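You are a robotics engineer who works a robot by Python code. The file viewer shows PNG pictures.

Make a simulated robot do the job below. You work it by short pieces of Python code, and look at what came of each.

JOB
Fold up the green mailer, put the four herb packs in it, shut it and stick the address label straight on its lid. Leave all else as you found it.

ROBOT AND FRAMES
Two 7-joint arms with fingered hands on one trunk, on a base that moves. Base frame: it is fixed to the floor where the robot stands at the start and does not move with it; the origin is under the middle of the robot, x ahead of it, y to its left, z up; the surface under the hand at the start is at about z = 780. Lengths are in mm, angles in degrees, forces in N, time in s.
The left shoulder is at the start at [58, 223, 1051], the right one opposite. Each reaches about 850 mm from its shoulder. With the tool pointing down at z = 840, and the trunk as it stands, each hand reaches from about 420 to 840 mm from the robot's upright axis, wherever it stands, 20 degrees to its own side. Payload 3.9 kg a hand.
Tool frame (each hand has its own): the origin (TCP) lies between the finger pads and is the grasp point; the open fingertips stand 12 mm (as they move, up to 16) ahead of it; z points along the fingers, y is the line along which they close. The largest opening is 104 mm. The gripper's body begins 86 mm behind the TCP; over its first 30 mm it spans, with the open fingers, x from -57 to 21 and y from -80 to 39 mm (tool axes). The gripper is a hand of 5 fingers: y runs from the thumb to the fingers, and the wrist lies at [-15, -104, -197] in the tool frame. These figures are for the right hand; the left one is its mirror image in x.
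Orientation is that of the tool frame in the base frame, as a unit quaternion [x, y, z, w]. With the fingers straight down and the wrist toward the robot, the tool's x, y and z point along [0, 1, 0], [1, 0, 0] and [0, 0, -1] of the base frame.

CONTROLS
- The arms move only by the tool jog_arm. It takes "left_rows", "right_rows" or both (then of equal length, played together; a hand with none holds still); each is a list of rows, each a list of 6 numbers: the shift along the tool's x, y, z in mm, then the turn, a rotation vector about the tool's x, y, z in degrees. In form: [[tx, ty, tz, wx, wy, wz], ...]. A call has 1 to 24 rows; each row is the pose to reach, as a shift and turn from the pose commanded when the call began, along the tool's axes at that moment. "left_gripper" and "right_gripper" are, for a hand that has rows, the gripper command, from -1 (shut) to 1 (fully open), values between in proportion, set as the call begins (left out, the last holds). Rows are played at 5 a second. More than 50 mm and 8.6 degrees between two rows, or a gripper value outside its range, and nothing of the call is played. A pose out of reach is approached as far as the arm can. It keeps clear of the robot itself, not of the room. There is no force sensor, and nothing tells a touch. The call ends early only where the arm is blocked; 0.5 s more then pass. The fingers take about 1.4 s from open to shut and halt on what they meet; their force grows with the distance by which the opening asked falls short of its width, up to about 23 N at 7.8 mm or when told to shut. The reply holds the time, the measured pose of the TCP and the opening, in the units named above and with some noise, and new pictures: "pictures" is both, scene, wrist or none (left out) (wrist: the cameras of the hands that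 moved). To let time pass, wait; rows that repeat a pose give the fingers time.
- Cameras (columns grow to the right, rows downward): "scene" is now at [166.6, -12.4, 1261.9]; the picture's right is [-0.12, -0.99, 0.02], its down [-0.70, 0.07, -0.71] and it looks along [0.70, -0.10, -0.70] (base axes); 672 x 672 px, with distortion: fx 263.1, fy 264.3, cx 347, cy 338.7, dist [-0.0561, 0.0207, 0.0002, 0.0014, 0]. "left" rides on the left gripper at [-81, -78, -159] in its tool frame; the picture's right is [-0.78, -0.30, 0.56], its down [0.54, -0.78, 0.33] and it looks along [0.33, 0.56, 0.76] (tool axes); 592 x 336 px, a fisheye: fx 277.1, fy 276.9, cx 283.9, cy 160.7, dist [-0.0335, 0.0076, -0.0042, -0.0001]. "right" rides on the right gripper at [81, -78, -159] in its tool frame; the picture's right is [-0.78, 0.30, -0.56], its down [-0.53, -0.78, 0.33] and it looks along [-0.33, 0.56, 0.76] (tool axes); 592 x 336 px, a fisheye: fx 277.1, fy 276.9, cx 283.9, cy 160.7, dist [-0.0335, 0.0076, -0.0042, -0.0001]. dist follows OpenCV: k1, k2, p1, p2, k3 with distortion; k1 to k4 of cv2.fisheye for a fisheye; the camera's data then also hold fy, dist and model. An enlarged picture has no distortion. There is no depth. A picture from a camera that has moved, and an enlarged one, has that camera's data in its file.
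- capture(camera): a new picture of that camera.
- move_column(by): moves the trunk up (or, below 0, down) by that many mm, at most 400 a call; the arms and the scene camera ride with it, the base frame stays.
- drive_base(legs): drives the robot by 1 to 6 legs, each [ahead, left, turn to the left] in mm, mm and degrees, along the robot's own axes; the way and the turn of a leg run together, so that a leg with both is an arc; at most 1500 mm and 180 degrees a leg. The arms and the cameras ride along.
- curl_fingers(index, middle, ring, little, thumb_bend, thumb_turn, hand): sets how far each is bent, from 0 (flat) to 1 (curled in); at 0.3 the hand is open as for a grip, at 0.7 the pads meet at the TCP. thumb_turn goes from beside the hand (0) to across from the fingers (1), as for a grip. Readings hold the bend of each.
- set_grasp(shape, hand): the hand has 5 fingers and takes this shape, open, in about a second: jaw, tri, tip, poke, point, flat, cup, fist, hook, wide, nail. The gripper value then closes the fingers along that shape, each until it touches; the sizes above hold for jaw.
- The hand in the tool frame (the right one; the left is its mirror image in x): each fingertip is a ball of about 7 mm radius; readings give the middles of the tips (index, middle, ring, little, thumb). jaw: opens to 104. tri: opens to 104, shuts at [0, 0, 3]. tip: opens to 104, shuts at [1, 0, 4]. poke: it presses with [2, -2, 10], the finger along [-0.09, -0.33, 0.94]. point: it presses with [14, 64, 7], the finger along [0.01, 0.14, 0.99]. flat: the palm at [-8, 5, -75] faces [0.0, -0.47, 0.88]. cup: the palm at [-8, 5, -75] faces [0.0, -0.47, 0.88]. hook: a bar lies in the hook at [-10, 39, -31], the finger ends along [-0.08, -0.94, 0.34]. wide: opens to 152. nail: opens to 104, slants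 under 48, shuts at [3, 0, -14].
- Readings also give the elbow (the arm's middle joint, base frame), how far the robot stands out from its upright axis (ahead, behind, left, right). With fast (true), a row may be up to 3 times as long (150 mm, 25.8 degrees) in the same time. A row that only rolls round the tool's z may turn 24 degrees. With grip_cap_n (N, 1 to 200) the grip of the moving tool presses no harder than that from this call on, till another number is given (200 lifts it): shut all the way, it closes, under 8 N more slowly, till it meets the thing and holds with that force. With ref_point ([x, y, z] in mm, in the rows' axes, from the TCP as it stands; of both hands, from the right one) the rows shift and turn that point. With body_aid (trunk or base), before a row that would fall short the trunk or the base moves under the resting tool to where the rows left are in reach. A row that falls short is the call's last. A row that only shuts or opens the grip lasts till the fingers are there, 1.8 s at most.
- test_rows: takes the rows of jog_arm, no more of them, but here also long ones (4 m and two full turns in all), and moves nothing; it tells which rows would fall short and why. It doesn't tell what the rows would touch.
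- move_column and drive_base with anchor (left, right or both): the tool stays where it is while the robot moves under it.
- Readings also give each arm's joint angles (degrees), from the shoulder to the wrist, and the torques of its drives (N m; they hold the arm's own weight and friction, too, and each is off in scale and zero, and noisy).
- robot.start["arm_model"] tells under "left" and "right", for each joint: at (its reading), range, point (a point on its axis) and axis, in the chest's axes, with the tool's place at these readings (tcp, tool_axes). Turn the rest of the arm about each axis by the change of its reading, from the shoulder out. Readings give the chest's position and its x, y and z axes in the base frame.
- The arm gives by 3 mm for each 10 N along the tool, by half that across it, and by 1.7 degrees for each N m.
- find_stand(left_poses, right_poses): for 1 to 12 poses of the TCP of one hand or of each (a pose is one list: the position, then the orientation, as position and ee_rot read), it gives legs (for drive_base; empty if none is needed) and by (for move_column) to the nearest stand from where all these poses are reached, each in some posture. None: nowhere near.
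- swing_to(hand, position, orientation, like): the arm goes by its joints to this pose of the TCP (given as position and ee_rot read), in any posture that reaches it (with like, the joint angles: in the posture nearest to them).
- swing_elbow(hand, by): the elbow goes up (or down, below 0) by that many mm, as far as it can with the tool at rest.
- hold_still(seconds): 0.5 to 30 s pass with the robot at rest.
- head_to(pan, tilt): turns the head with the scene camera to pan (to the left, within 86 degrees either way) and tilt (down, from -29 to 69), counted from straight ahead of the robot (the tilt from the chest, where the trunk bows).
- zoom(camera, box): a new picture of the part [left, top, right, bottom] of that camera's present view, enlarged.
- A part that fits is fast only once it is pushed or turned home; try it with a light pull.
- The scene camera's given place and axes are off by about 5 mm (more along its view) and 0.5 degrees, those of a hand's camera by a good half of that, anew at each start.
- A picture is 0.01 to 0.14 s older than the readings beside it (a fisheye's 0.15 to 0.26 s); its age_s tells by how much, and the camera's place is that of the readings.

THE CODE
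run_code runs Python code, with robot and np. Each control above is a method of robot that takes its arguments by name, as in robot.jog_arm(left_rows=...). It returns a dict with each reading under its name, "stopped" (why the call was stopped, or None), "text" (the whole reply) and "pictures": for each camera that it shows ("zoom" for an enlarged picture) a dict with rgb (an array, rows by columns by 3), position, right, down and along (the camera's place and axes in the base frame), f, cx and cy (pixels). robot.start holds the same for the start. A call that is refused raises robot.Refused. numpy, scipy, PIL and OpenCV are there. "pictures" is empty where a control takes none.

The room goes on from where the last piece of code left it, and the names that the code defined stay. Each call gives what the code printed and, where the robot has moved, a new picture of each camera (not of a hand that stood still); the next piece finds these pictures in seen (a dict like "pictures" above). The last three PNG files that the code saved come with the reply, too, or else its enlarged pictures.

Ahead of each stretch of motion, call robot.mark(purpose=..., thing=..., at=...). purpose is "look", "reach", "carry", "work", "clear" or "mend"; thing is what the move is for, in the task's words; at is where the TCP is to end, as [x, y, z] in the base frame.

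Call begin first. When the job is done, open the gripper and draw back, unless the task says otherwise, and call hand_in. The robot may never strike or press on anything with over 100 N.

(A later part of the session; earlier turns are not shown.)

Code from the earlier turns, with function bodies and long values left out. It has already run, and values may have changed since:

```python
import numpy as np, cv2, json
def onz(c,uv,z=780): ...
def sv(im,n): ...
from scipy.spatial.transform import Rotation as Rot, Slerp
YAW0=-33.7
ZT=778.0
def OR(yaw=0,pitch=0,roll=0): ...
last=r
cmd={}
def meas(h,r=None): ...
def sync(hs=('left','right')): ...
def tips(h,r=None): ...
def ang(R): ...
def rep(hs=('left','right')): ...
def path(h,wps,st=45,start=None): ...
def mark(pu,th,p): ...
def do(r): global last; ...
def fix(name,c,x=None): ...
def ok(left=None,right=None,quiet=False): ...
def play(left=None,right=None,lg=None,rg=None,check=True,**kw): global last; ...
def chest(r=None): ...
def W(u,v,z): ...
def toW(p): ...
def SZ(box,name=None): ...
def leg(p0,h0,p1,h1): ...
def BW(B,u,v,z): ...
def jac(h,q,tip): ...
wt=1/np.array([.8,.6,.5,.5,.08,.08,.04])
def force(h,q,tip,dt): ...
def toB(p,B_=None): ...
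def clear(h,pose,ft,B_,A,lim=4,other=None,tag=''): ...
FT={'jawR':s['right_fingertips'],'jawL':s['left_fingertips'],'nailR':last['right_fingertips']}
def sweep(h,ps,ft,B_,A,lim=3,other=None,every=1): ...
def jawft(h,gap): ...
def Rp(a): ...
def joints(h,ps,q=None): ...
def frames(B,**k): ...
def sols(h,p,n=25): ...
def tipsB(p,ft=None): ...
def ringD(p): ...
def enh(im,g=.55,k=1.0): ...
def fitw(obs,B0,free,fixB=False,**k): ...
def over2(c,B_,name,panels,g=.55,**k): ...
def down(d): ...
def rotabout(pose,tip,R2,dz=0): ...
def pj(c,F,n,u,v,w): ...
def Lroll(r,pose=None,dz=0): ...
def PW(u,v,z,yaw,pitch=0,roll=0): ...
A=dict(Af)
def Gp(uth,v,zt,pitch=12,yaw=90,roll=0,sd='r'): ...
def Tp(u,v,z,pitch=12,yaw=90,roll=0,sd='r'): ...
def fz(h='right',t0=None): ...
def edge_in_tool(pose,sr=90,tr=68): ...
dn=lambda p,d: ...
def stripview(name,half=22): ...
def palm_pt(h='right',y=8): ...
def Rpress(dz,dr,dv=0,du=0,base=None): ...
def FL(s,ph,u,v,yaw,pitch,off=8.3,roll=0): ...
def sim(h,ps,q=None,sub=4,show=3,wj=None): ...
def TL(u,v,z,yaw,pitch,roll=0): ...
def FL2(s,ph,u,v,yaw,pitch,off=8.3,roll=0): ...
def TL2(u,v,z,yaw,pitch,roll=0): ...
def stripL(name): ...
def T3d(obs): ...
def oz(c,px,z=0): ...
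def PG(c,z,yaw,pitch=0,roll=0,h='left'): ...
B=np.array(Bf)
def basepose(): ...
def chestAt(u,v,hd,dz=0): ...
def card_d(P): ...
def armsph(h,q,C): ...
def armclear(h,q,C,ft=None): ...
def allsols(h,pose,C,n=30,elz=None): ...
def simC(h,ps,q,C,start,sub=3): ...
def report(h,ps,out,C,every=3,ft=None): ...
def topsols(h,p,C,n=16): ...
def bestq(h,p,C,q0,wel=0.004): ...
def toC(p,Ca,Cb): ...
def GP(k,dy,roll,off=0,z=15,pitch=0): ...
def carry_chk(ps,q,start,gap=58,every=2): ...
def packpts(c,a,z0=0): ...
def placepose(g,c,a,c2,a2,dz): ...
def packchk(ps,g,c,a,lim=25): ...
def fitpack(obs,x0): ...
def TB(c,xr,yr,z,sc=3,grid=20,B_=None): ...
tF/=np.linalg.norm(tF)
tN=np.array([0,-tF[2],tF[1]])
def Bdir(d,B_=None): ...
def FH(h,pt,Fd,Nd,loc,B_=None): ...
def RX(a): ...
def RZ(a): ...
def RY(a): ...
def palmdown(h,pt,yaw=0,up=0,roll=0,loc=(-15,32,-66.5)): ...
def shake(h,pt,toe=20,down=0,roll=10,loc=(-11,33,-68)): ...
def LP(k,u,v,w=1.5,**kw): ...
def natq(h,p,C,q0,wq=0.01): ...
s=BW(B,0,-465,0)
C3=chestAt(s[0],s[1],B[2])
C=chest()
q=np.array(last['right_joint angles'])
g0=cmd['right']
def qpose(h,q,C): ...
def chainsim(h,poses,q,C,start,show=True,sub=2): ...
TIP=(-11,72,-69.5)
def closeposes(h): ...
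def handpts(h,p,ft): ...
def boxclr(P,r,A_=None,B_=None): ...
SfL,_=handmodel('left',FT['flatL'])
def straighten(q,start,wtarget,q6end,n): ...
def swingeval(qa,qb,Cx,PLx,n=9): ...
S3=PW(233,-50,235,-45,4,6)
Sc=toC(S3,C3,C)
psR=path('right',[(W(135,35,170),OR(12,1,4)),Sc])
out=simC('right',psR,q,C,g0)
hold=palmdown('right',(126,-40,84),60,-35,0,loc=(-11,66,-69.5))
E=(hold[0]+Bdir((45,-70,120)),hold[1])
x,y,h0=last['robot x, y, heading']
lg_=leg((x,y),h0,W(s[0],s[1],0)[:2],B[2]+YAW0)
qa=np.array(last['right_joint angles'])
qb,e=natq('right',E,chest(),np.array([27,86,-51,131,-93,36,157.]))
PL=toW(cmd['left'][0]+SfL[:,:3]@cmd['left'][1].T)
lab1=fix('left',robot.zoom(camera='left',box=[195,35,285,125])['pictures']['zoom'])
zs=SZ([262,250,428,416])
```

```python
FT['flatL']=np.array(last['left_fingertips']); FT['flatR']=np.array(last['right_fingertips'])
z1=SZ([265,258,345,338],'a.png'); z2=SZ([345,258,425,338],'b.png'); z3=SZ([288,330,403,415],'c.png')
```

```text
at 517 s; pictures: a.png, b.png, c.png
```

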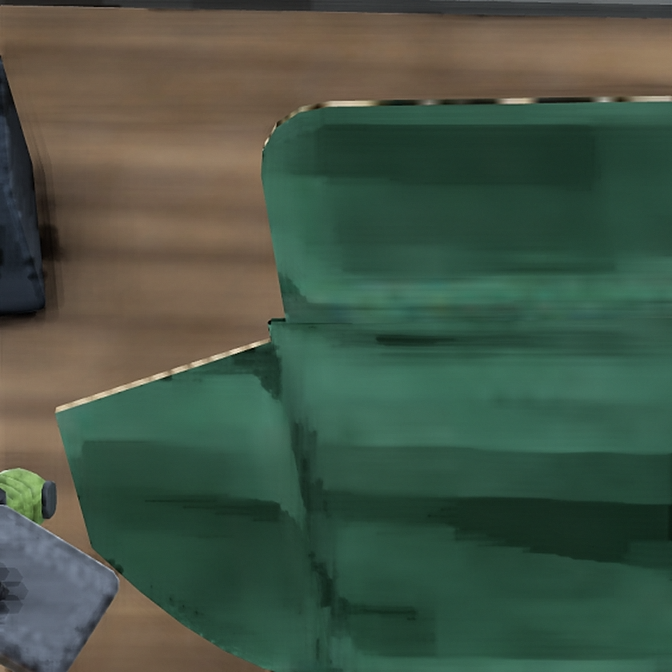

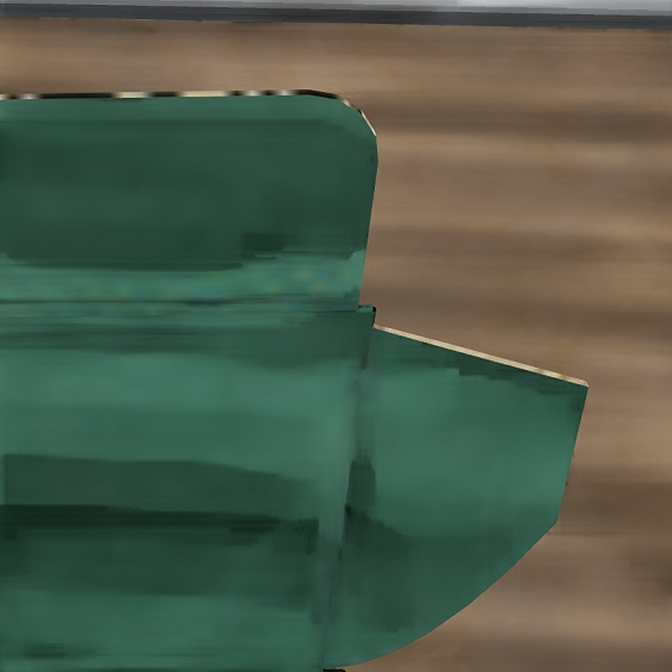

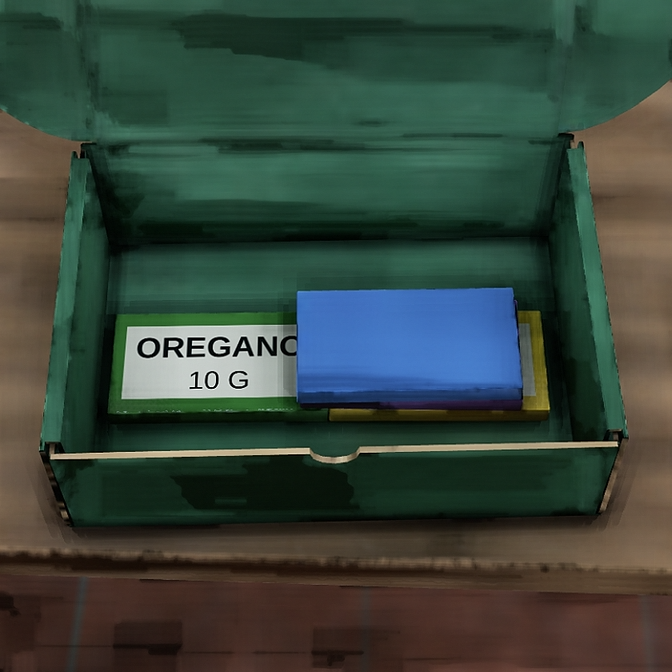

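```python
obs=[(z1,'dl',-188,289,3,(56,412)),(z2,'dr',188,289,3,(588,387)),(z2,'dr',188,236,3,(556,523)),(z3,'f',-126,-162.5,0,(50,459)),(z3,'f',126,-162.5,0,(619,446)),(z3,'f',-126,-81.5,0,(73,527)),(z3,'f',126,-81.5,0,(599,516)),(z1,'tk',-113,323,3,(286,321)),(z2,'tk',113,323,3,(359,307))]
Bn,An=fitw(obs,B,['f','b'],**A)
print([toB(toW(onz(z3,px,ZT+18)),Bn)[0].round(1).tolist() for px in ((117,314),(109,412),(541,311),(549,410))])
print([toB(toW(onz(z3,px,ZT+48)),Bn)[0].round(1).tolist() for px in ((297,291),(513,288),(523,388),(297,391))])
```

```text
B [71.6 66.6  3.1] {'f': 87.7, 'b': 84.4} res mm [1.7 1.3 2.5 0.7 0.6 1.  1.6 0.1 0.2]
[[-111.3, 26.6, 18.0], [-111.4, -30.0, 18.0], [108.5, 23.1, 18.0], [106.6, -34.1, 18.0]]
[[-17.3, 19.4, 48.0], [91.0, 18.6, 48.0], [90.6, -37.8, 48.0], [-17.5, -36.8, 48.0]]
at 517 s; pictures: none, as the robot has not moved
```

```python
B=Bn; A.update(An)
def tuckpose(lid,tk,up,dz=0,u=-20,dv=0): return palmdown('left',LP('tk',u,397,1.5,lid=lid,tk=tk)+[0,dv,dz],-10,up,6,loc=(-15,35,-67))
hold=palmdown('right',(122,-42,91),60,-35,0,loc=(-10.7,72,-74.8)); clear('right',hold,FT['flatR'],B,A,lim=8); print(tipsB(hold,FT['flatR']))
t0p=tuckpose(0,0,-12); clear('left',t0p,FT['flatL'],B,A,lim=10)
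psL=path('left',[tuckpose(0,0,-12,30,-70,-60),tuckpose(0,0,-12,18),(tuckpose(0,0,-12,6)[0],t0p[1],8)])
psR=path('right',[(hold[0]+Bdir((5,-8,25)),hold[1],30),(hold[0],hold[1],8)])
sweep('left',psL,FT['flatL'],B,A,lim=10,other=('right',hold,FT['flatR'])); sweep('right',psR,FT['flatR'],B,A,lim=5); print(ok(psL,psR))
ql=np.array(last['left_joint angles'])
arc=[tuckpose(8,t,-12+24*t/100) for t in (0,20,40,60,80,100)]
chainsim('left',[t0p]+arc,ql,chest(),cmd['left'])
for p,t in zip(arc,(0,20,40,60,80,100)): clear('left',p,FT['flatL'],B,dict(A,lid=8,tk=t),lim=6,other=('right',hold,FT['flatR']),tag=str(t))
```

```text
middleT-tr:0 middleT-ir:2 middleT-sr:3 middleD-tr:4 middleT-fr:5 middleD-sr:5 middleD-ir:6
[[117.0, -66.0, 101.0], [122.0, -42.0, 91.0], [137.0, -25.0, 99.0], [170.0, -20.0, 107.0], [137.0, -111.0, 120.0]]
 indexD-tk:2 indexM-tk:2 middleM-tk:3 littleD-tk:3 ringM-tk:4 littleT-tk:5 littleM-tk:7 middleP-tk:8 ringD-tk:9
7 [ 48. 129. 262.] indexD-tk:7 indexM-tk:7 middleM-tk:9 littleT-tk:9 littleD-tk:9 ringM-tk:10
7 [282. -24.  71.] middleT-tr:0 middleT-ir:2 middleT-sr:3 middleD-tr:4 middleT-fr:5
True
   [ 48. 129. 256.] [41, 19, -54, 112, -3, -79, 46] el [-225. -176.  265.] mg 10 err 0.0 minq6 79 step 7
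   [ 49.  96. 257.] [39, 20, -55, 118, -5, -84, 47] el [-229. -187.  257.] mg 26 err 0.0 minq6 79 step 6
   [ 51.  76. 248.] [35, 21, -58, 122, -14, -81, 50] el [-237. -208.  243.] mg 22 err 0.0 minq6 81 step 9
   [ 53.  60. 230.] [30, 23, -62, 123, -24, -77, 55] el [-245. -233.  230.] mg 21 err 0.0 minq6 77 step 10
   [ 55.  50. 207.] [25, 25, -65, 121, -36, -72, 61] el [-252. -257.  221.] mg 21 err 0.0 minq6 72 step 11
   [ 56.  48. 180.] [22, 25, -68, 116, -47, -67, 70] el [-255. -275.  214.] mg 23 err 0.0 minq6 67 step 11
   [ 57.  55. 153.] [20, 25, -70, 108, -58, -63, 81] el [-252. -283.  209.] mg 28 err 0.0 minq6 63 step 11
0 indexD-tk:2 indexM-tk:2 middleM-tk:3 littleD-tk:3 ringM-tk:4 littleT-tk:4
20 indexD-tk:2 indexM-tk:2 littleD-tk:2 middleM-tk:3 ringM-tk:3 littleT-tk:4
40 littleD-tk:2 indexD-tk:2 indexM-tk:2 middleM-tk:2 ringM-tk:3 littleT-tk:4 littleM-tk:5
60 littleD-tk:1 middleM-tk:2 ringM-tk:2 indexD-tk:2 indexM-tk:2 littleT-tk:2 littleM-tk:5
80 littleD-tk:0 littleT-tk:0 ringM-tk:2 middleM-tk:2 indexD-tk:3 indexM-tk:3 littleM-tk:4 ringD-tk:5
100 littleT-tk:-2 littleD-tk:-1 ringM-tk:1 indexT-tk:1 indexD-tk:2 middleM-tk:2 ringD-tk:2 indexM-tk:2 middleD-tk:3
at 517 s; pictures: scene
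```

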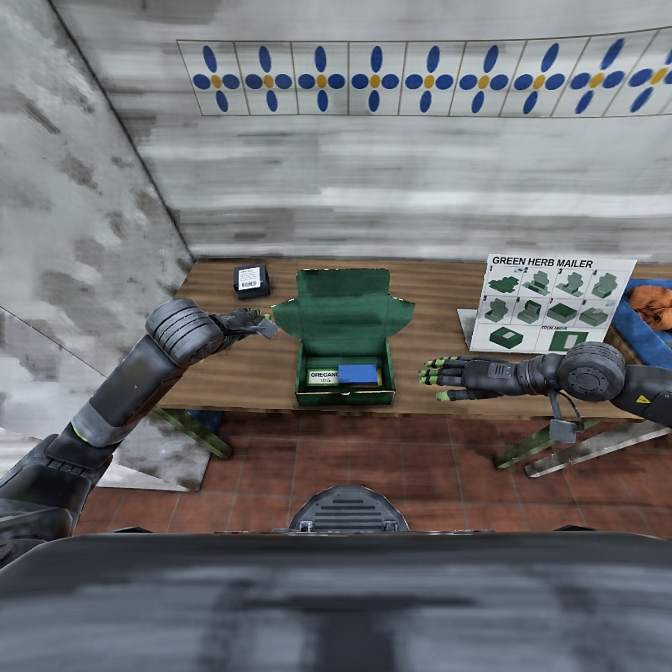

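```python
mark('reach','green mailer (tuck)',t0p[0])
play(left=psL,right=psR); rep(); print(tipsB(meas('right'),np.array(last['right_fingertips'])))
tqL=np.array(last['left_joint torques']); tqR=np.array(last['right_joint torques'])
z1=SZ([290,240,400,350],'a.png'); z2=SZ([360,350,430,420],'b.png')
cl_=fix('left',seen['left']) if False else fix('left',robot.capture(camera='left')['pictures']['left'])
over2(cl_,B,'c.png',['lid','tk','dr','dl'],g=.8,**A)
```

```text
t 519.7 stopped None
left tcp [ 47.9 130.1 263.2] ypr [-7.9 25.5  6. ] err [0.2 1.5 1.1] gap 0.0 bend [0.0, 0.0, 0.0, 0.03, 0.32, 0.0]
   tips [[76.3, 203.3, 325.6], [55.4, 217.0, 328.2], [33.0, 211.2, 330.1], [8.1, 187.8, 329.5], [99.6, 154.8, 325.2]]
   q [41.8, 18.3, -52.9, 112.6, -2.6, -80.8, 45.1] elb [-221.6 -171.3  266.3] tq [18.21, -0.7, 5.25, 4.41, -0.53, 0.76, 0.02]
right tcp [282.  -24.6  70.8] ypr [62.7  3.1 -0.1] err [ 0.2 -0.3 -0.2] gap 96.0 bend [0.0, 0.01, 0.0, 0.03, 0.32, 0.0]
   tips [[192.3, 7.7, 100.7], [196.4, 31.5, 91.3], [210.8, 49.3, 99.4], [243.8, 55.5, 107.6], [214.9, -36.9, 120.2]]
   q [26.8, 60.4, -56.7, 110.2, -108.4, 39.1, 154.9] elb [ 593.8 -276.2  342.1] tq [7.77, 6.76, 5.77, 2.8, 0.19, -0.7, 0.1]
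[[117.0, -65.0, 101.0], [123.0, -42.0, 91.0], [138.0, -25.0, 99.0], [171.0, -20.0, 108.0], [137.0, -111.0, 120.0]]
at 520 s; pictures: scene, right, left, a.png, b.png, c.png
```

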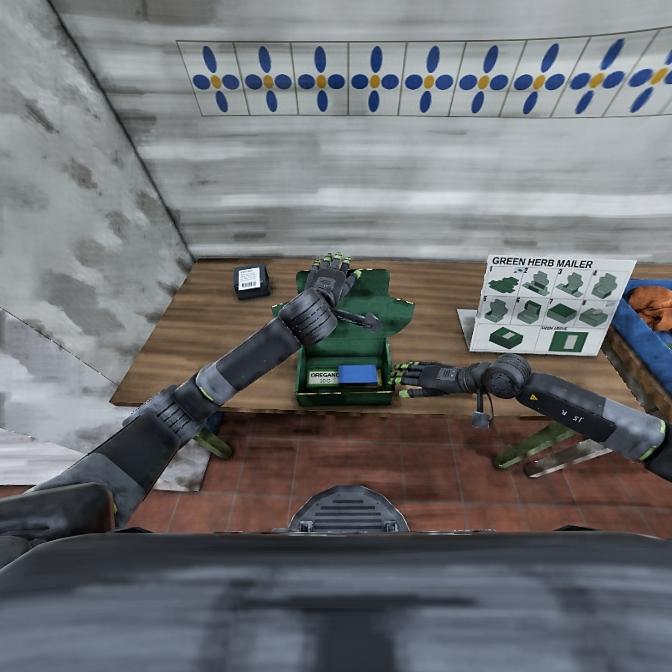

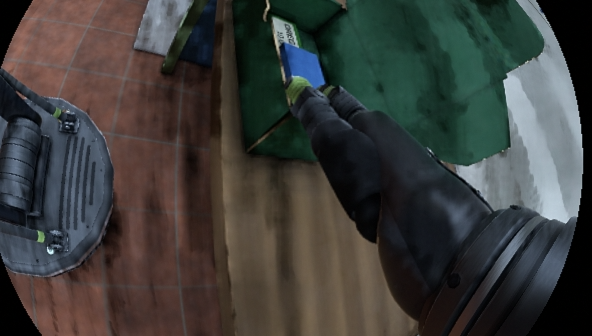

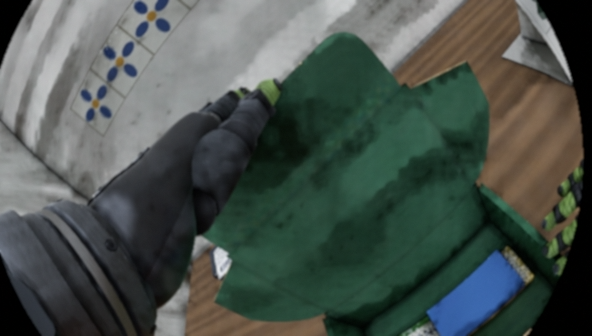

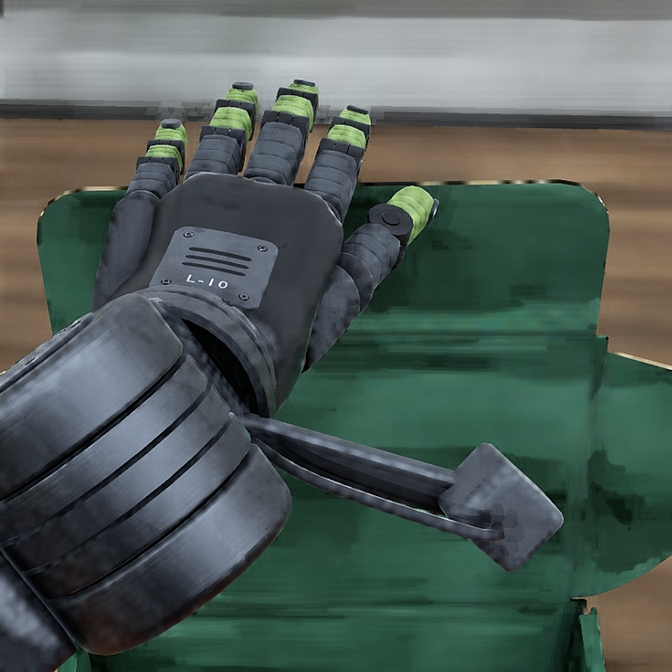

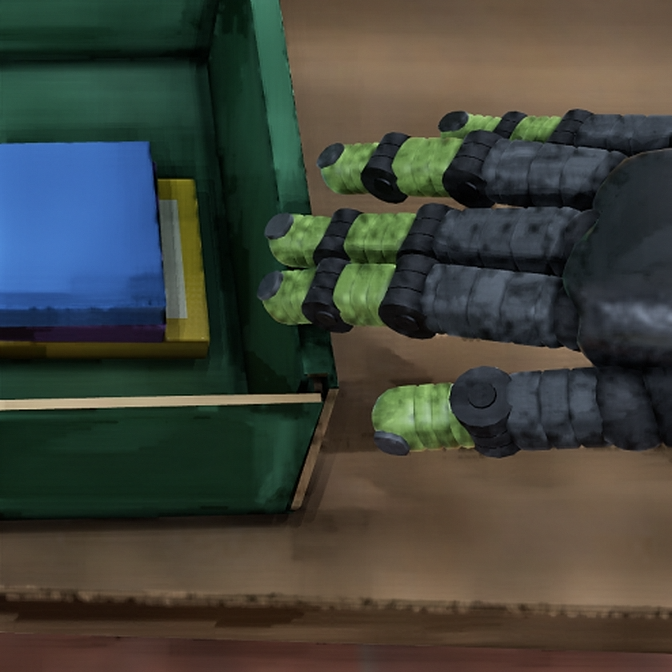

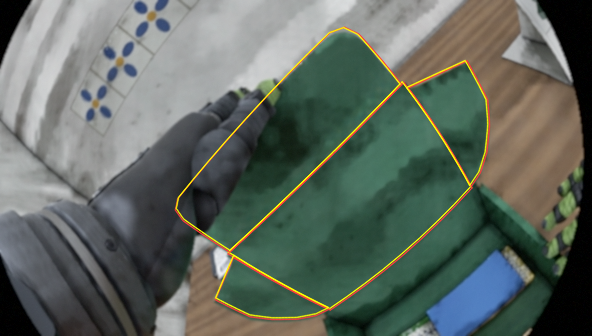

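```python
hold2=(hold[0]+[0,0,-5],hold[1])
psL=path('left',[(*tuckpose(0,0,-12,-4),6),(*tuckpose(4,0,-12,-7),10),(*tuckpose(8,0,-12,-8),10),(*tuckpose(8,14,-9,-8),10),(*tuckpose(8,28,-6,-8),10)])
psR=path('right',[(*hold2,3)]); psR=psR+[hold2]*(len(psL)-len(psR))
mark('work','green mailer (tuck)',psL[-1][0]); play(left=psL,right=psR,check=False); rep()
print(fz('left',tqL),fz('right',tqR))
cl_=fix('left',robot.capture(camera='left')['pictures']['left']); over2(cl_,B,'c.png',['lid','tk','dr','dl'],g=.8,**dict(A,lid=8,tk=28))
z1=SZ([280,245,420,385]); over2(z1,B,'a.png',['lid','tk','dr','dl','sr'],g=.8,**dict(A,lid=8,tk=28))
```

```text
t 523.1 stopped None
left tcp [ 52.4  67.5 242.2] ypr [-7.4 32.9  5.8] err [ 0.3 -0.5  8.1] gap 0.0 bend [0.0, 0.0, 0.01, 0.01, 0.32, 0.0]
   tips [[79.9, 133.2, 315.7], [58.8, 145.4, 317.8], [37.0, 138.8, 318.2], [11.0, 116.9, 318.7], [102.8, 83.9, 307.9]]
   q [31.8, 21.9, -59.3, 123.0, -19.1, -79.6, 52.0] elb [-243.2 -220.8  236.7] tq [8.78, 1.74, 2.29, 2.2, 0.47, -0.26, -0.24]
right tcp [280.2 -24.6  65.6] ypr [62.7  3.1 -0.1] err [-1.5 -0.3 -0.4] gap 96.0 bend [0.0, 0.0, 0.0, 0.02, 0.32, 0.0]
   tips [[190.5, 7.7, 95.5], [192.1, 31.8, 90.1], [209.1, 49.3, 94.2], [240.8, 56.0, 102.0], [213.2, -36.8, 115.0]]
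   q [26.5, 59.9, -56.9, 109.4, -108.6, 38.8, 154.4] elb [ 590.6 -274.9  341.3] tq [8.44, 6.61, 6.03, 2.59, 0.17, -0.81, 0.09]
[1.9 2.1 7.1] [ 0.1 -0.5 -0.2]
at 523 s; pictures: scene, right, left, c.png, a.png
```

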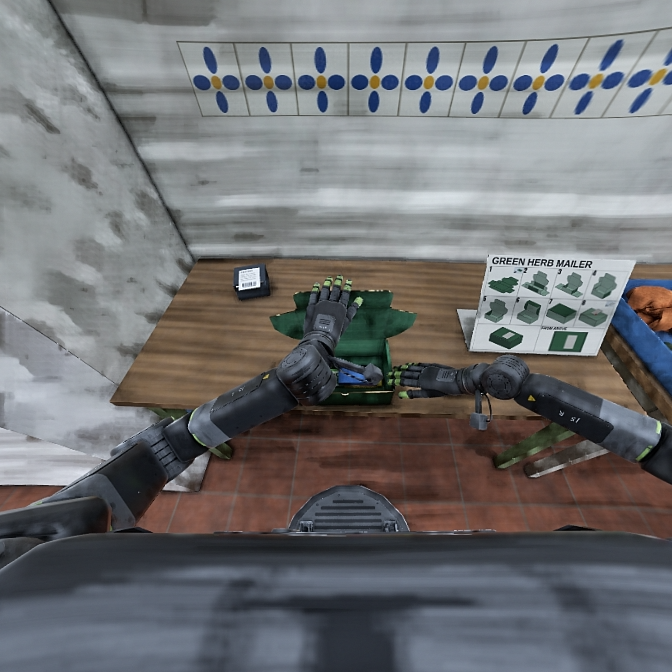

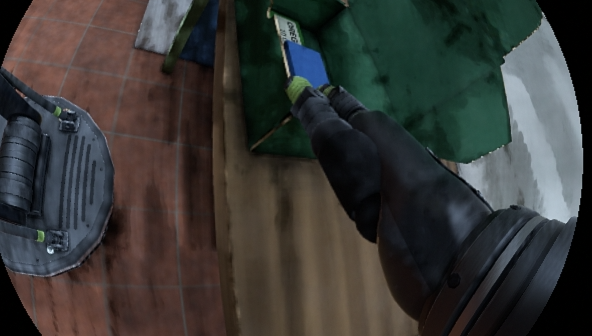

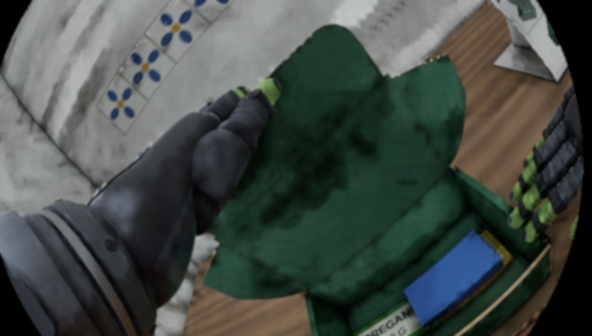

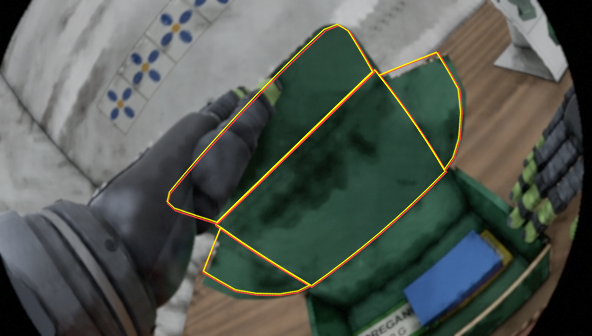

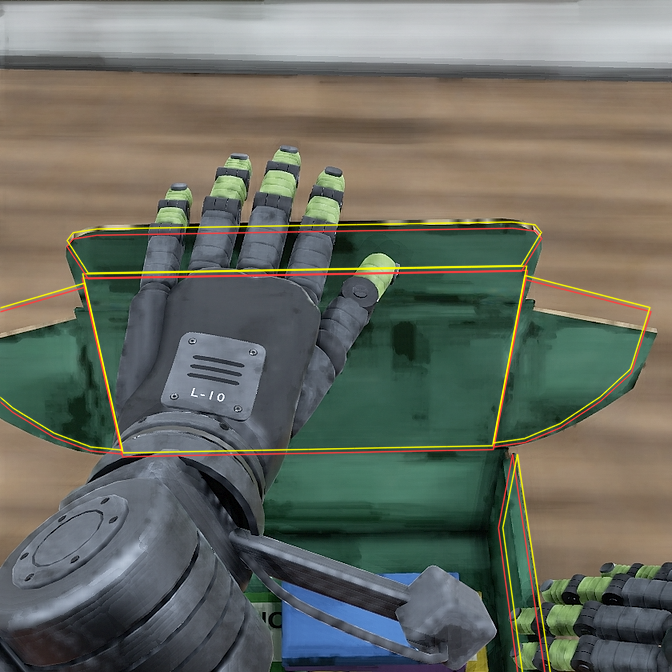

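```python
z2=SZ([360,275,430,345],'a.png'); zl=fix('left',robot.zoom(camera='left',box=[290,10,480,200])['pictures']['zoom']); sv(enh(zl['rgb'],.8),'b.png')
zr=fix('right',robot.zoom(camera='right',box=[400,0,580,180])['pictures']['zoom']); sv(enh(zr['rgb'],.8),'c.png')
print(wt)
```

```text
[ 1.2  1.7  2.   2.  12.5 12.5 25. ]
at 523 s; pictures: a.png, b.png, c.png
```

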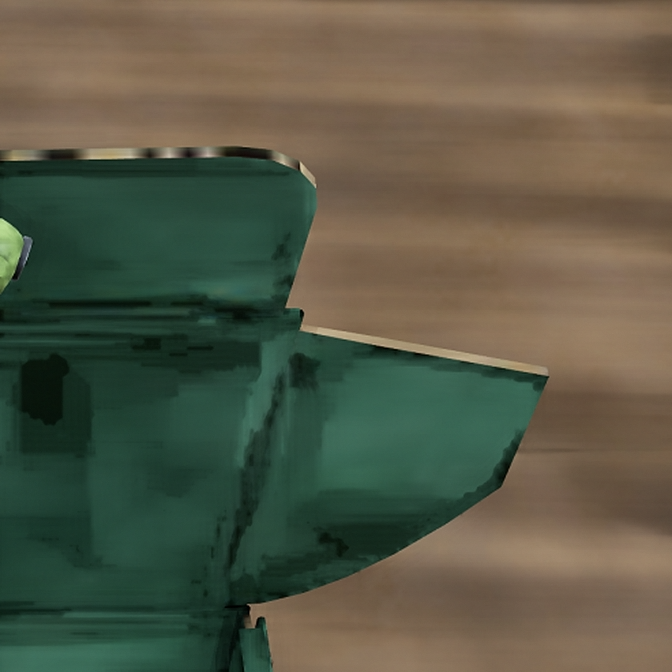

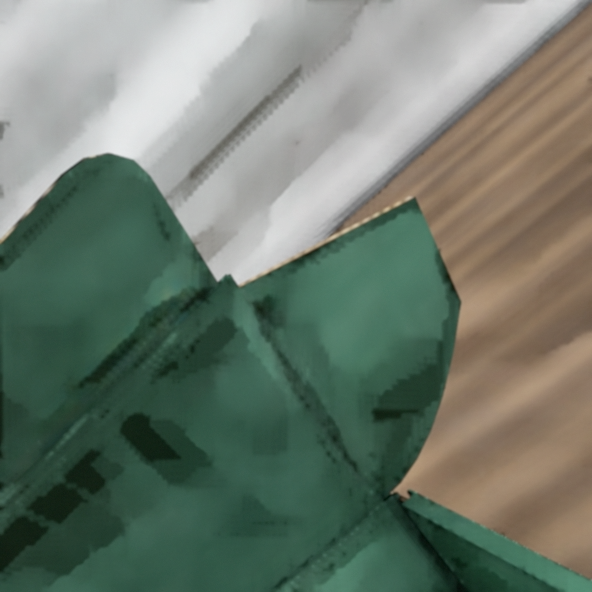

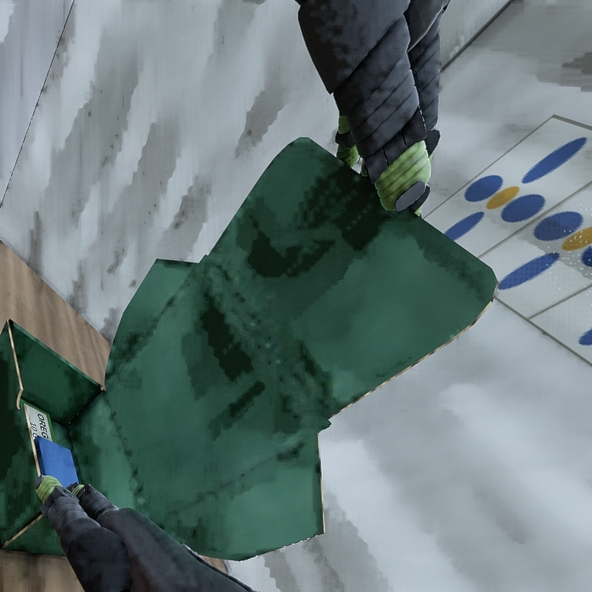

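```python
obs=[(z2,'dr',188,289,3,(548,377)),(z2,'dr',188,236,3,(501,488)),(z2,'tk',113,323,3,(286,309)),(z2,'tk',113,380,3,(316,188)),(z2,'b',126,162,3,(249,607)),
(zl,'dr',188,289,3,(415,199)),(zl,'dr',188,236,3,(461,301)),(zl,'tk',113,323,3,(217,281)),(zl,'tk',113,380,3,(149,176)),
(zr,'dr',188,289,3,(324,533)),(zr,'dl',-188,289,3,(157,259)),(zr,'tk',113,380,3,(494,300)),(zr,'tk',113,323,3,(329,418))]
B1,A1=fitw(obs,B,['b','lid','tk'],**A)
B1,A1=fitw(obs,B,['b','lid','tk'],fixB=True,**A)
clear('left',meas('left'),np.array(last['left_fingertips']),B,A1,lim=8)
print(np.array(last['left_joint torques'])-tqL)
```

```text
B [71.1 66.6  3.4] {'b': 89.9, 'lid': 7.5, 'tk': 8.2} res mm [ 1.5  0.8  1.   1.   5.8  1.4  2.9  1.2  7.4  8.9  4.4 41.1  6.4]
B [71.6 66.6  3.1] {'b': 89.1, 'lid': 8.2, 'tk': 8.7} res mm [ 1.3  0.7  0.3  1.7  5.5  2.3  3.8  2.   8.   8.1  3.9 42.6  5.5]
 indexM-tk:-5 middleM-tk:-3 indexD-tk:-2 ringM-tk:-2 littleD-tk:1 middleP-tk:3 littleM-tk:4 littleT-tk:5 ringD-tk:6
[-9.4  2.4 -3.  -2.2  1.  -1.  -0.3]
at 523 s; pictures: none, as the robot has not moved
```

```python
over2(zr,B,'c.png',['lid','tk','dr','dl','b','sl'],g=.8,**A1); over2(zl,B,'b.png',['lid','tk','dr','b','sr'],g=.8,**A1); over2(z2,B,'a.png',['lid','tk','dr','b','sr'],g=.8,**A1)
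```

```text
at 523 s; pictures: c.png, b.png, a.png
```

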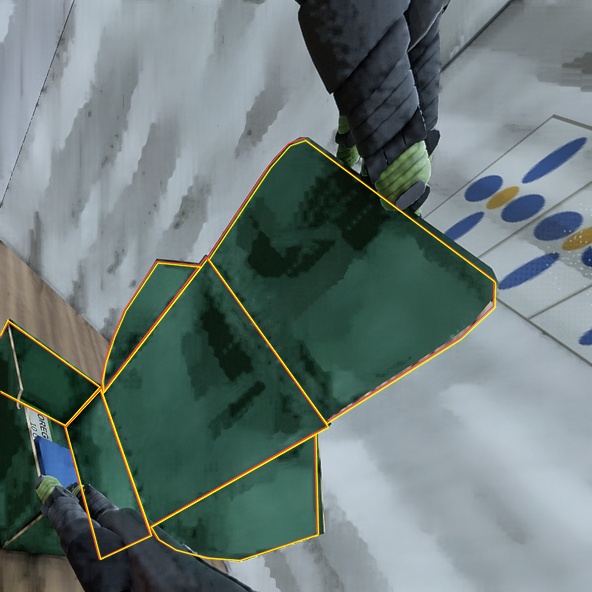

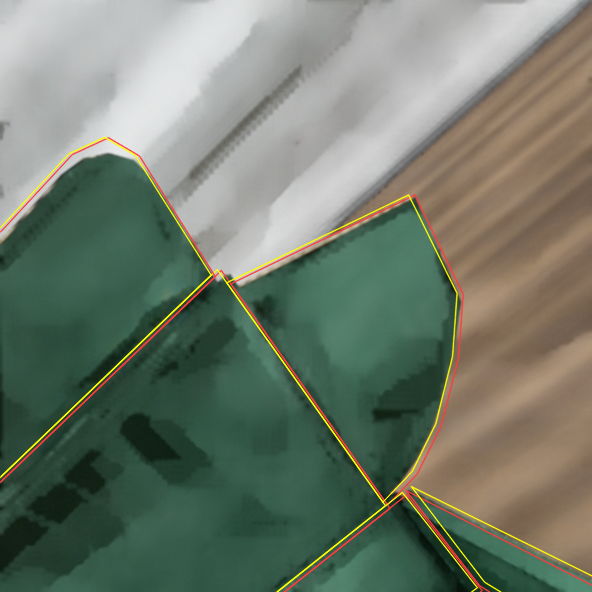

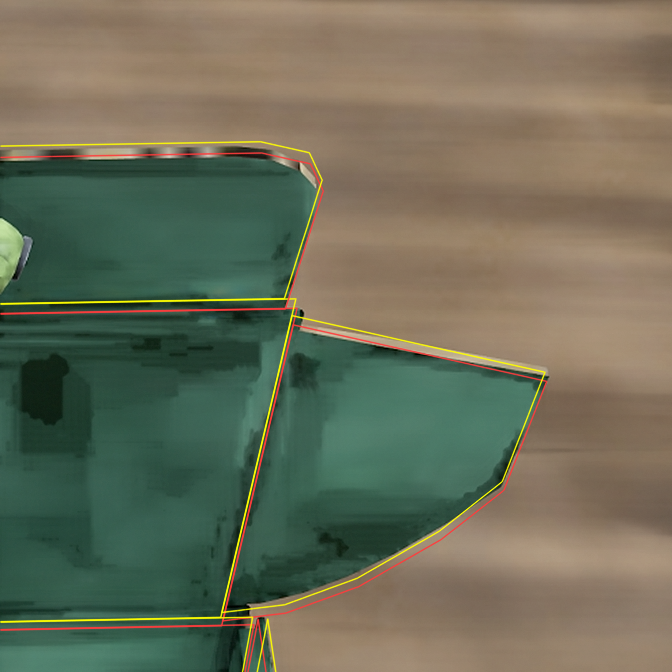

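```python
psL=path('left',[(*tuckpose(8,30,-6,-14),4),(*tuckpose(8,40,-3,-11),7)])
mark('work','green mailer (tuck)',psL[-1][0]); play(left=psL,check=False); rep()
z1=SZ([280,245,420,385]); over2(z1,B,'a.png',['lid','tk','dr','dl','sr'],g=.8,**dict(A,lid=8,tk=40))
zr=fix('right',robot.zoom(camera='right',box=[400,0,580,180])['pictures']['zoom']); over2(zr,B,'c.png',['lid','tk','dr','dl','b','sl'],g=.8,**dict(A,lid=8,tk=40))
```

```text
t 524.4 stopped None
left tcp [ 54.9  57.2 231.9] ypr [-7.  36.9  5.5] err [ 1.8 -1.8 12.1] gap 0.0 bend [0.0, 0.0, 0.01, 0.0, 0.32, 0.0]
   tips [[82.0, 115.7, 309.8], [60.3, 129.7, 312.7], [38.5, 123.1, 312.4], [12.9, 101.1, 312.8], [104.5, 69.0, 299.3]]
   q [28.0, 23.1, -61.5, 123.3, -27.0, -75.8, 55.8] elb [-245.8 -239.3  224.1] tq [5.62, 2.94, 1.02, 0.13, 1.22, -0.84, -0.34]
right tcp [280.9 -25.4  65.7] ypr [62.9  3.1 -0.2] err [-0.9 -1.1 -0.3] gap 96.0 bend [0.0, 0.0, 0.0, 0.02, 0.32, 0.0]
   tips [[191.1, 6.6, 95.6], [192.7, 30.7, 90.3], [209.6, 48.3, 94.4], [241.3, 55.0, 102.3], [213.9, -37.9, 115.1]]
   q [26.5, 59.8, -56.9, 109.4, -108.6, 38.8, 154.4] elb [ 590.6 -274.9  341.3] tq [8.14, 7.01, 6.1, 2.66, 0.19, -0.77, 0.08]
at 524 s; pictures: scene, left, a.png, c.png
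```

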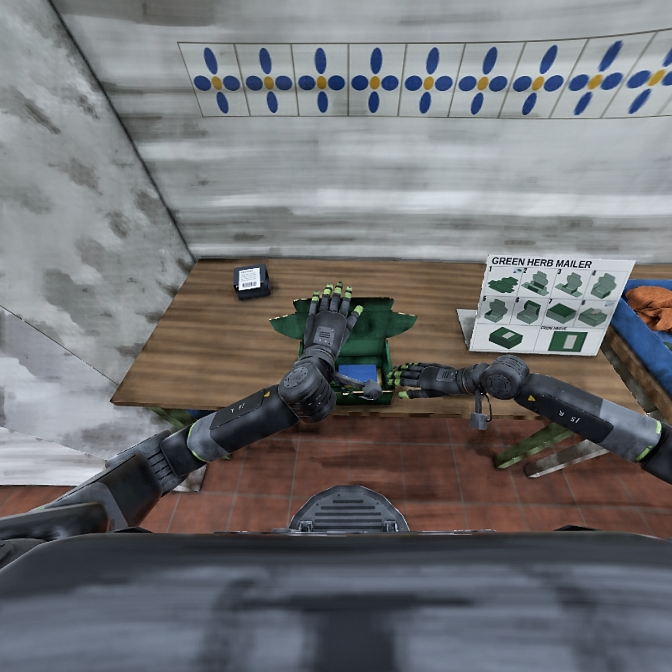

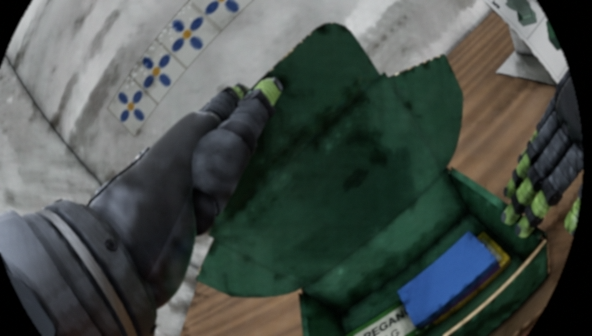

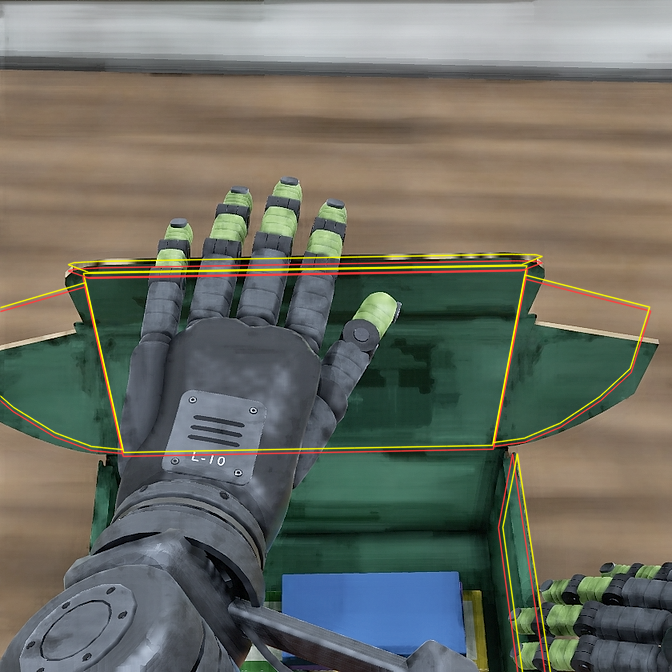

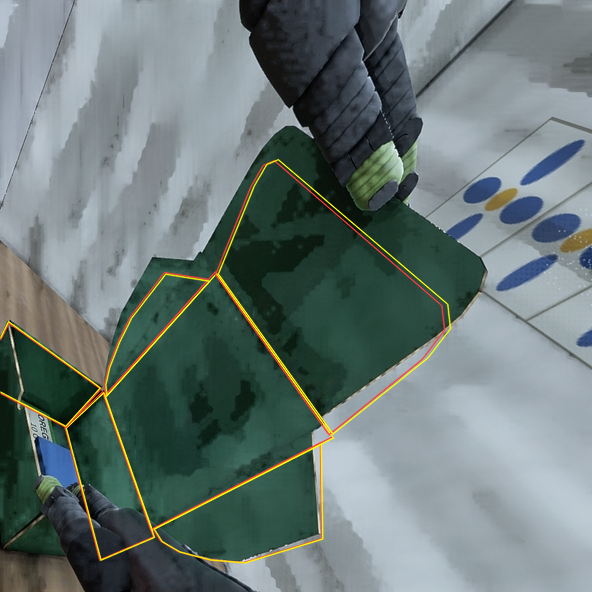

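```python
z2=SZ([360,275,430,345],'a.png'); zl=fix('left',robot.zoom(camera='left',box=[290,10,480,200])['pictures']['zoom']); sv(enh(zl['rgb'],.8),'b.png'); sv(enh(zr['rgb'],.8),'c.png')
```

```text
at 524 s; pictures: a.png, b.png, c.png
```

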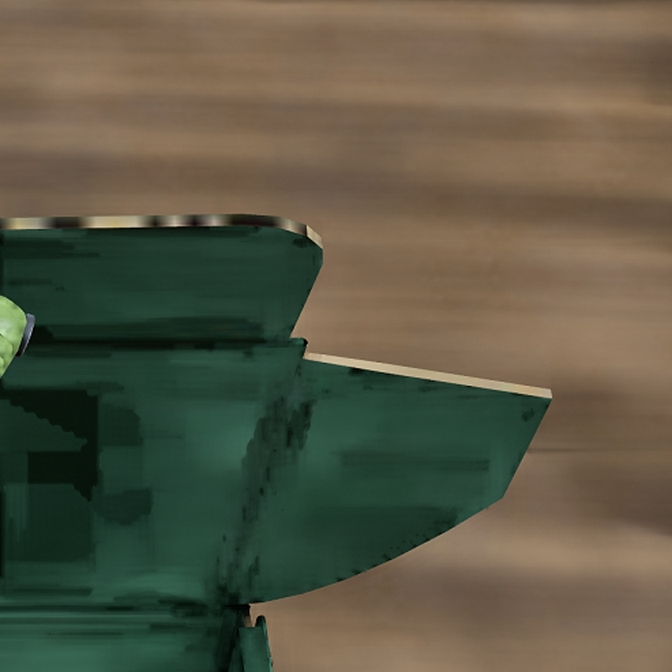

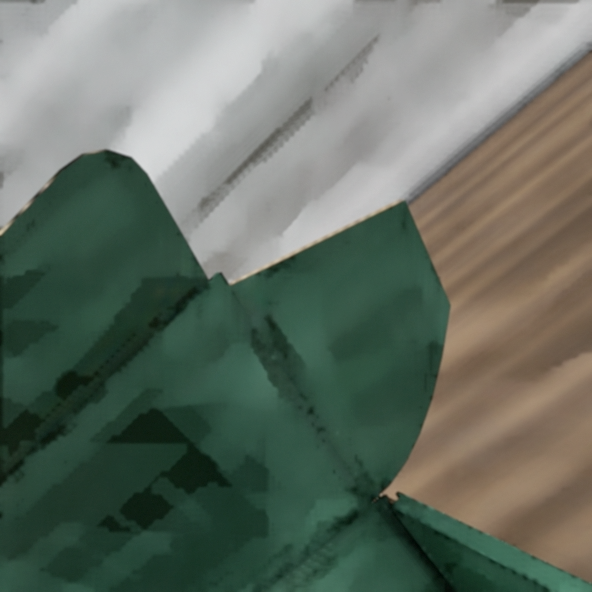

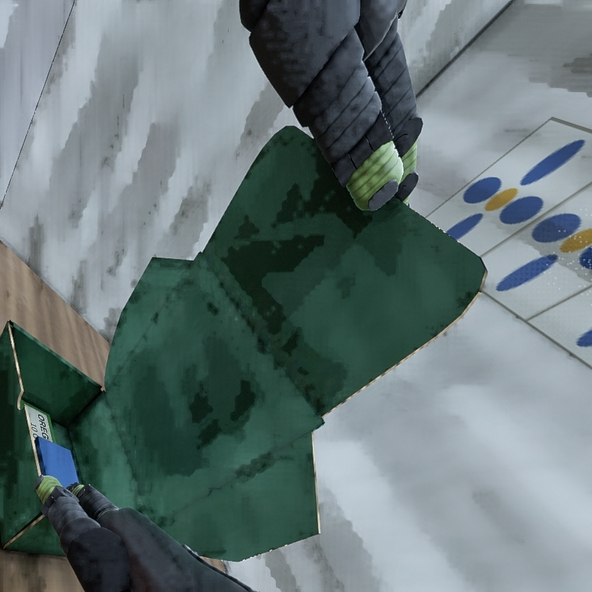

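```python
obs=[(z2,'dr',188,289,3,(551,399)),(z2,'dr',188,236,3,(504,497)),(z2,'tk',113,323,3,(291,338)),(z2,'tk',110.5,386,3,(322,251)),(z2,'tk',96,397,3,(268,228)),
(zl,'dr',188,289,3,(405,202)),(zl,'dr',188,236,3,(450,306)),(zl,'tk',113,323,3,(208,280)),
(zr,'dr',188,289,3,(319,533)),(zr,'dl',-188,289,3,(152,258)),(zr,'tk',113,323,3,(323,414)),(zr,'tk',96,397,3,(480,258))]
B1,A1=fitw(obs,B,['lid','tk'],fixB=True,**A)
B1,A1=fitw(obs,B,['b','lid','tk'],fixB=True,**A)
clear('left',meas('left'),np.array(last['left_fingertips']),B,A1,lim=8)
print(np.array(last['left_joint torques'])-tqL, force('left',np.array(last['left_joint angles']),(15,68,-31),np.array(last['left_joint torques'])-tqL))
print(jac('left',np.array(last['left_joint angles']),np.array([15,68,-31.])).round(3))
```

```text
B [71.6 66.6  3.1] {'lid': 18.9, 'tk': 9.7} res mm [ 1.6  0.5  1.7  1.2  0.2  0.4  3.3  1.   9.4  6.5 10.1 14.8]
B [71.6 66.6  3.1] {'b': 90.7, 'lid': 9.2, 'tk': 16.4} res mm [1.4 2.4 0.6 0.6 2.2 2.1 4.5 2.2 5.9 0.9 7.8 7.7]
 ringM-tk:-6 middleM-tk:-5 middleP-tk:-3 indexM-tk:-2 ringP-tk:-0 littleD-tk:2 littleM-tk:2 indexD-tk:4
[-12.6   3.6  -4.2  -4.3   1.8  -1.6  -0.4] [ 2.1  6.4 10.2]
[[-0.   0.2  0.5]
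 [-0.4  0.1 -0.2]
 [-0.3  0.2  0.3]
 [ 0.1 -0.2  0.4]
 [ 0.1 -0.  -0.2]
 [ 0.2 -0.   0.1]
 [-0.   0.   0. ]]
at 524 s; pictures: none, as the robot has not moved
```

```python
mark('work','green mailer (tuck)',cmd['left'][0]+[0,0,-10])
for i in range(2):
    p=cmd['left']; play(left=[(p[0]+[0,0,-2.5],p[1]),(p[0]+[0,0,-5],p[1])],check=False)
    e=toW(meas('left')[0])-toW(cmd['left'][0]); dq=np.array(last['left_joint torques'])-tqL
    print(e.round(1),ang(meas('left')[1]).round(1),tips('left')[:3].round(1).tolist(),dq.round(2),'F',round(np.hypot(dq[4],dq[5])/0.238,1))
    if e[2]>19: break
z2=SZ([360,275,430,345],'a.png'); zr=fix('right',robot.zoom(camera='right',box=[400,0,580,180])['pictures']['zoom']); sv(enh(zr['rgb'],.8),'c.png')
```

```text
[ 1.4 -1.1  6.2] [-7.3 36.5  5.7] [[81.8, 117.1, 291.1], [60.6, 131.0, 301.2], [38.7, 124.5, 301.0]] [-8.4  1.8 -2.1 -1.9  0.7 -0.9 -0.3] F 4.9
[ 0.5 -1.5  3.5] [-7.4 35.5  6. ] [[81.6, 117.8, 283.7], [60.3, 131.9, 292.3], [38.5, 125.4, 292.4]] [-6.8  1.2 -1.7 -1.4  0.5 -0.7 -0.1] F 3.7
at 526 s; pictures: scene, left, a.png, c.png
```

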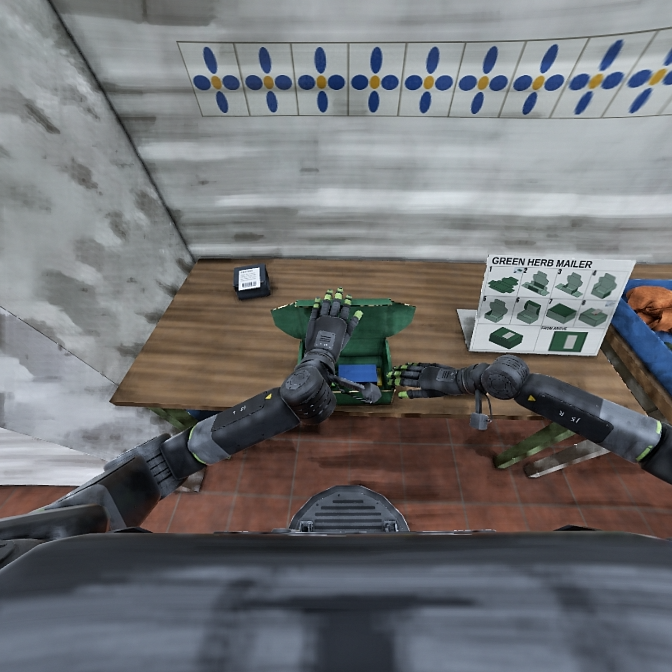

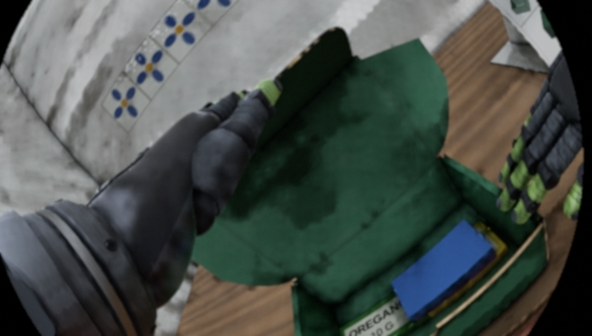

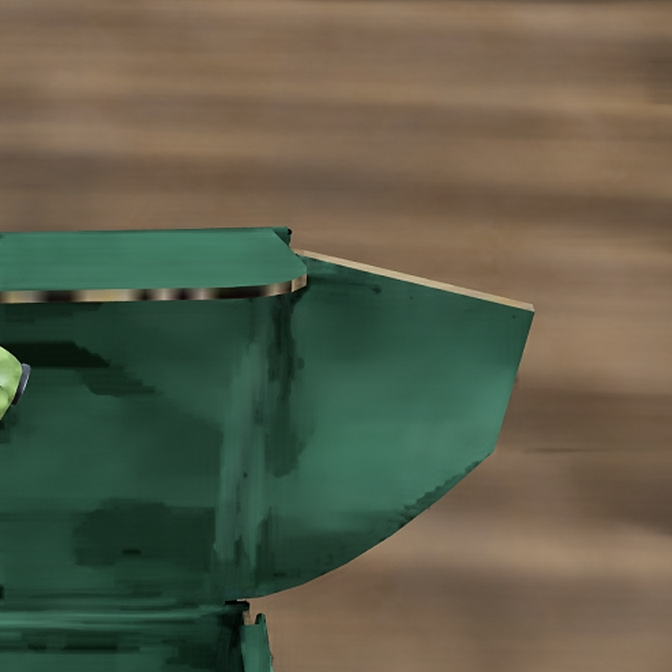

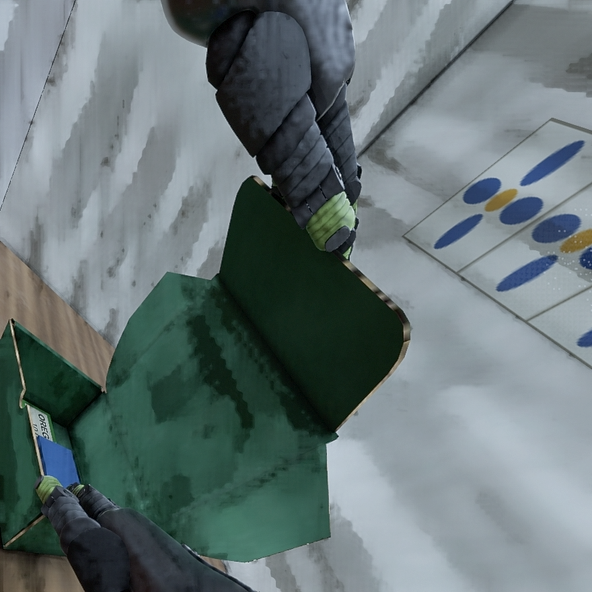

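```python
obs=[(z2,'dr',188,289,3,(534,312)),(z2,'dr',188,236,3,(495,451)),(z2,'tk',96,397,1.5,(250,291)),(z2,'lid',116,323,0,(290,229)),
(zr,'dr',188,289,3,(330,537)),(zr,'dl',-188,289,3,(168,273)),(zr,'tk',113,323,3,(335,431)),(zr,'tk',96,397,3,(395,308))]
B1,A1=fitw(obs,B,['lid','tk'],fixB=True,**A)
clear('left',meas('left'),np.array(last['left_fingertips']),B,A1,lim=8); print(last['left_bend'],last['left_fingertips'])
over2(zr,B,'c.png',['lid','tk','dr','dl','b','sl'],g=.8,**A1)
e_=LP('tk',-20,397,1.5,lid=A1['lid'],tk=A1['tk']); p,R=meas('left'); l=R.T@(W(*BW(B,*e_))-p); print('edge',e_,'in hand x,F,N',l[0],l@tF,l@tN)
```

```text
B [71.6 66.6  3.1] {'lid': 6.6, 'tk': 58.5} res mm [ 3.3  0.1  3.9  1.6  5.1  1.9  6.  18.2]
 indexM-tk:0 middleM-tk:1 ringM-tk:1 middleP-tk:3 indexD-tk:3 littleD-tk:5 littleM-tk:5 ringP-tk:5 littleT-tk:8
[0.03, 0.0, 0.01, 0.01, 0.32, 0.0] [[-12.5, 93.4, -21.9], [11.2, 106.2, -20.4], [31.9, 97.4, -24.1], [54.1, 73.7, -33.6], [-41.1, 57.2, -46.6]]
edge [-20.   22.8 280.1] in hand x,F,N 14.043082513549466 27.41156406556919 -66.90312441062581
at 526 s; pictures: c.png
```

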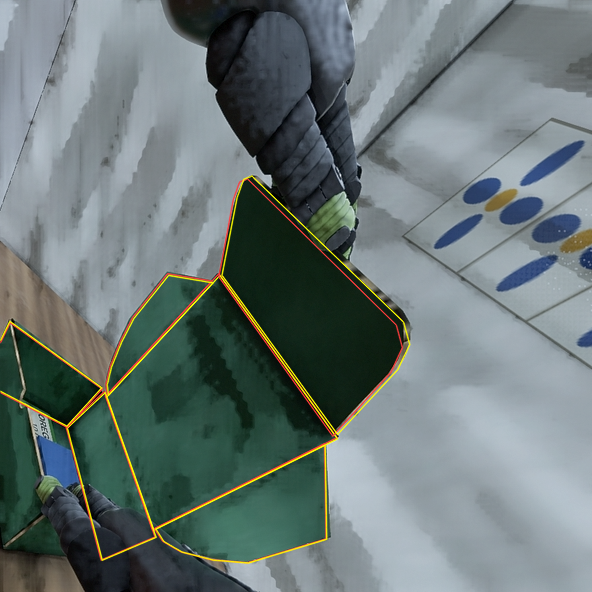

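```python
def tuckpose(lid,tk,up,dz=0,u=-20,dv=0): return palmdown('left',LP('tk',u,397,1.5,lid=lid,tk=tk)+[0,dv,dz],-10,up,6,loc=(-15,28,-67))
psL=path('left',[(*tuckpose(7,70,2,-4),12),(*tuckpose(7,84,7,-3.5),12),(*tuckpose(7,96,12,-3),10)])
mark('work','green mailer (tuck)',psL[-1][0]); play(left=psL,check=False); rep()
z2=SZ([360,275,430,345],'a.png'); zr=fix('right',robot.zoom(camera='right',box=[400,0,580,180])['pictures']['zoom']); over2(zr,B,'c.png',['lid','tk','dr','dl','b','sl'],g=.8,**dict(A,lid=7,tk=96))
over2(z2,B,'a.png',['lid','tk','dr','b'],g=.8,**dict(A,lid=7,tk=96))
```

```text
t 528.2 stopped None
left tcp [ 56.8  61.9 159.1] ypr [-5.4 50.4  6.3] err [-0.5 -1.6  1.6] gap 0.0 bend [0.01, 0.0, 0.01, 0.0, 0.32, 0.0]
   tips [[82.1, 104.1, 244.4], [60.9, 113.8, 254.6], [39.1, 107.3, 252.4], [13.1, 87.2, 245.1], [105.5, 57.9, 228.0]]
   q [19.3, 24.0, -67.2, 108.3, -58.4, -61.4, 78.8] elb [-249.  -283.5  208.4] tq [9.88, -0.29, 3.6, 4.96, -0.17, 0.2, -0.03]
right tcp [280.  -24.7  65.5] ypr [62.9  3.1 -0.1] err [-1.7 -0.4 -0.5] gap 96.0 bend [0.0, 0.0, 0.0, 0.02, 0.32, 0.0]
   tips [[190.3, 7.4, 95.4], [191.1, 32.4, 90.0], [208.7, 49.1, 94.1], [240.9, 57.3, 102.8], [213.0, -37.1, 114.9]]
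   q [26.5, 59.9, -56.9, 109.5, -108.6, 38.8, 154.5] elb [ 590.5 -276.5  338.8] tq [8.16, 6.46, 5.8, 2.62, 0.24, -0.79, 0.1]
at 528 s; pictures: scene, left, c.png, a.png
```

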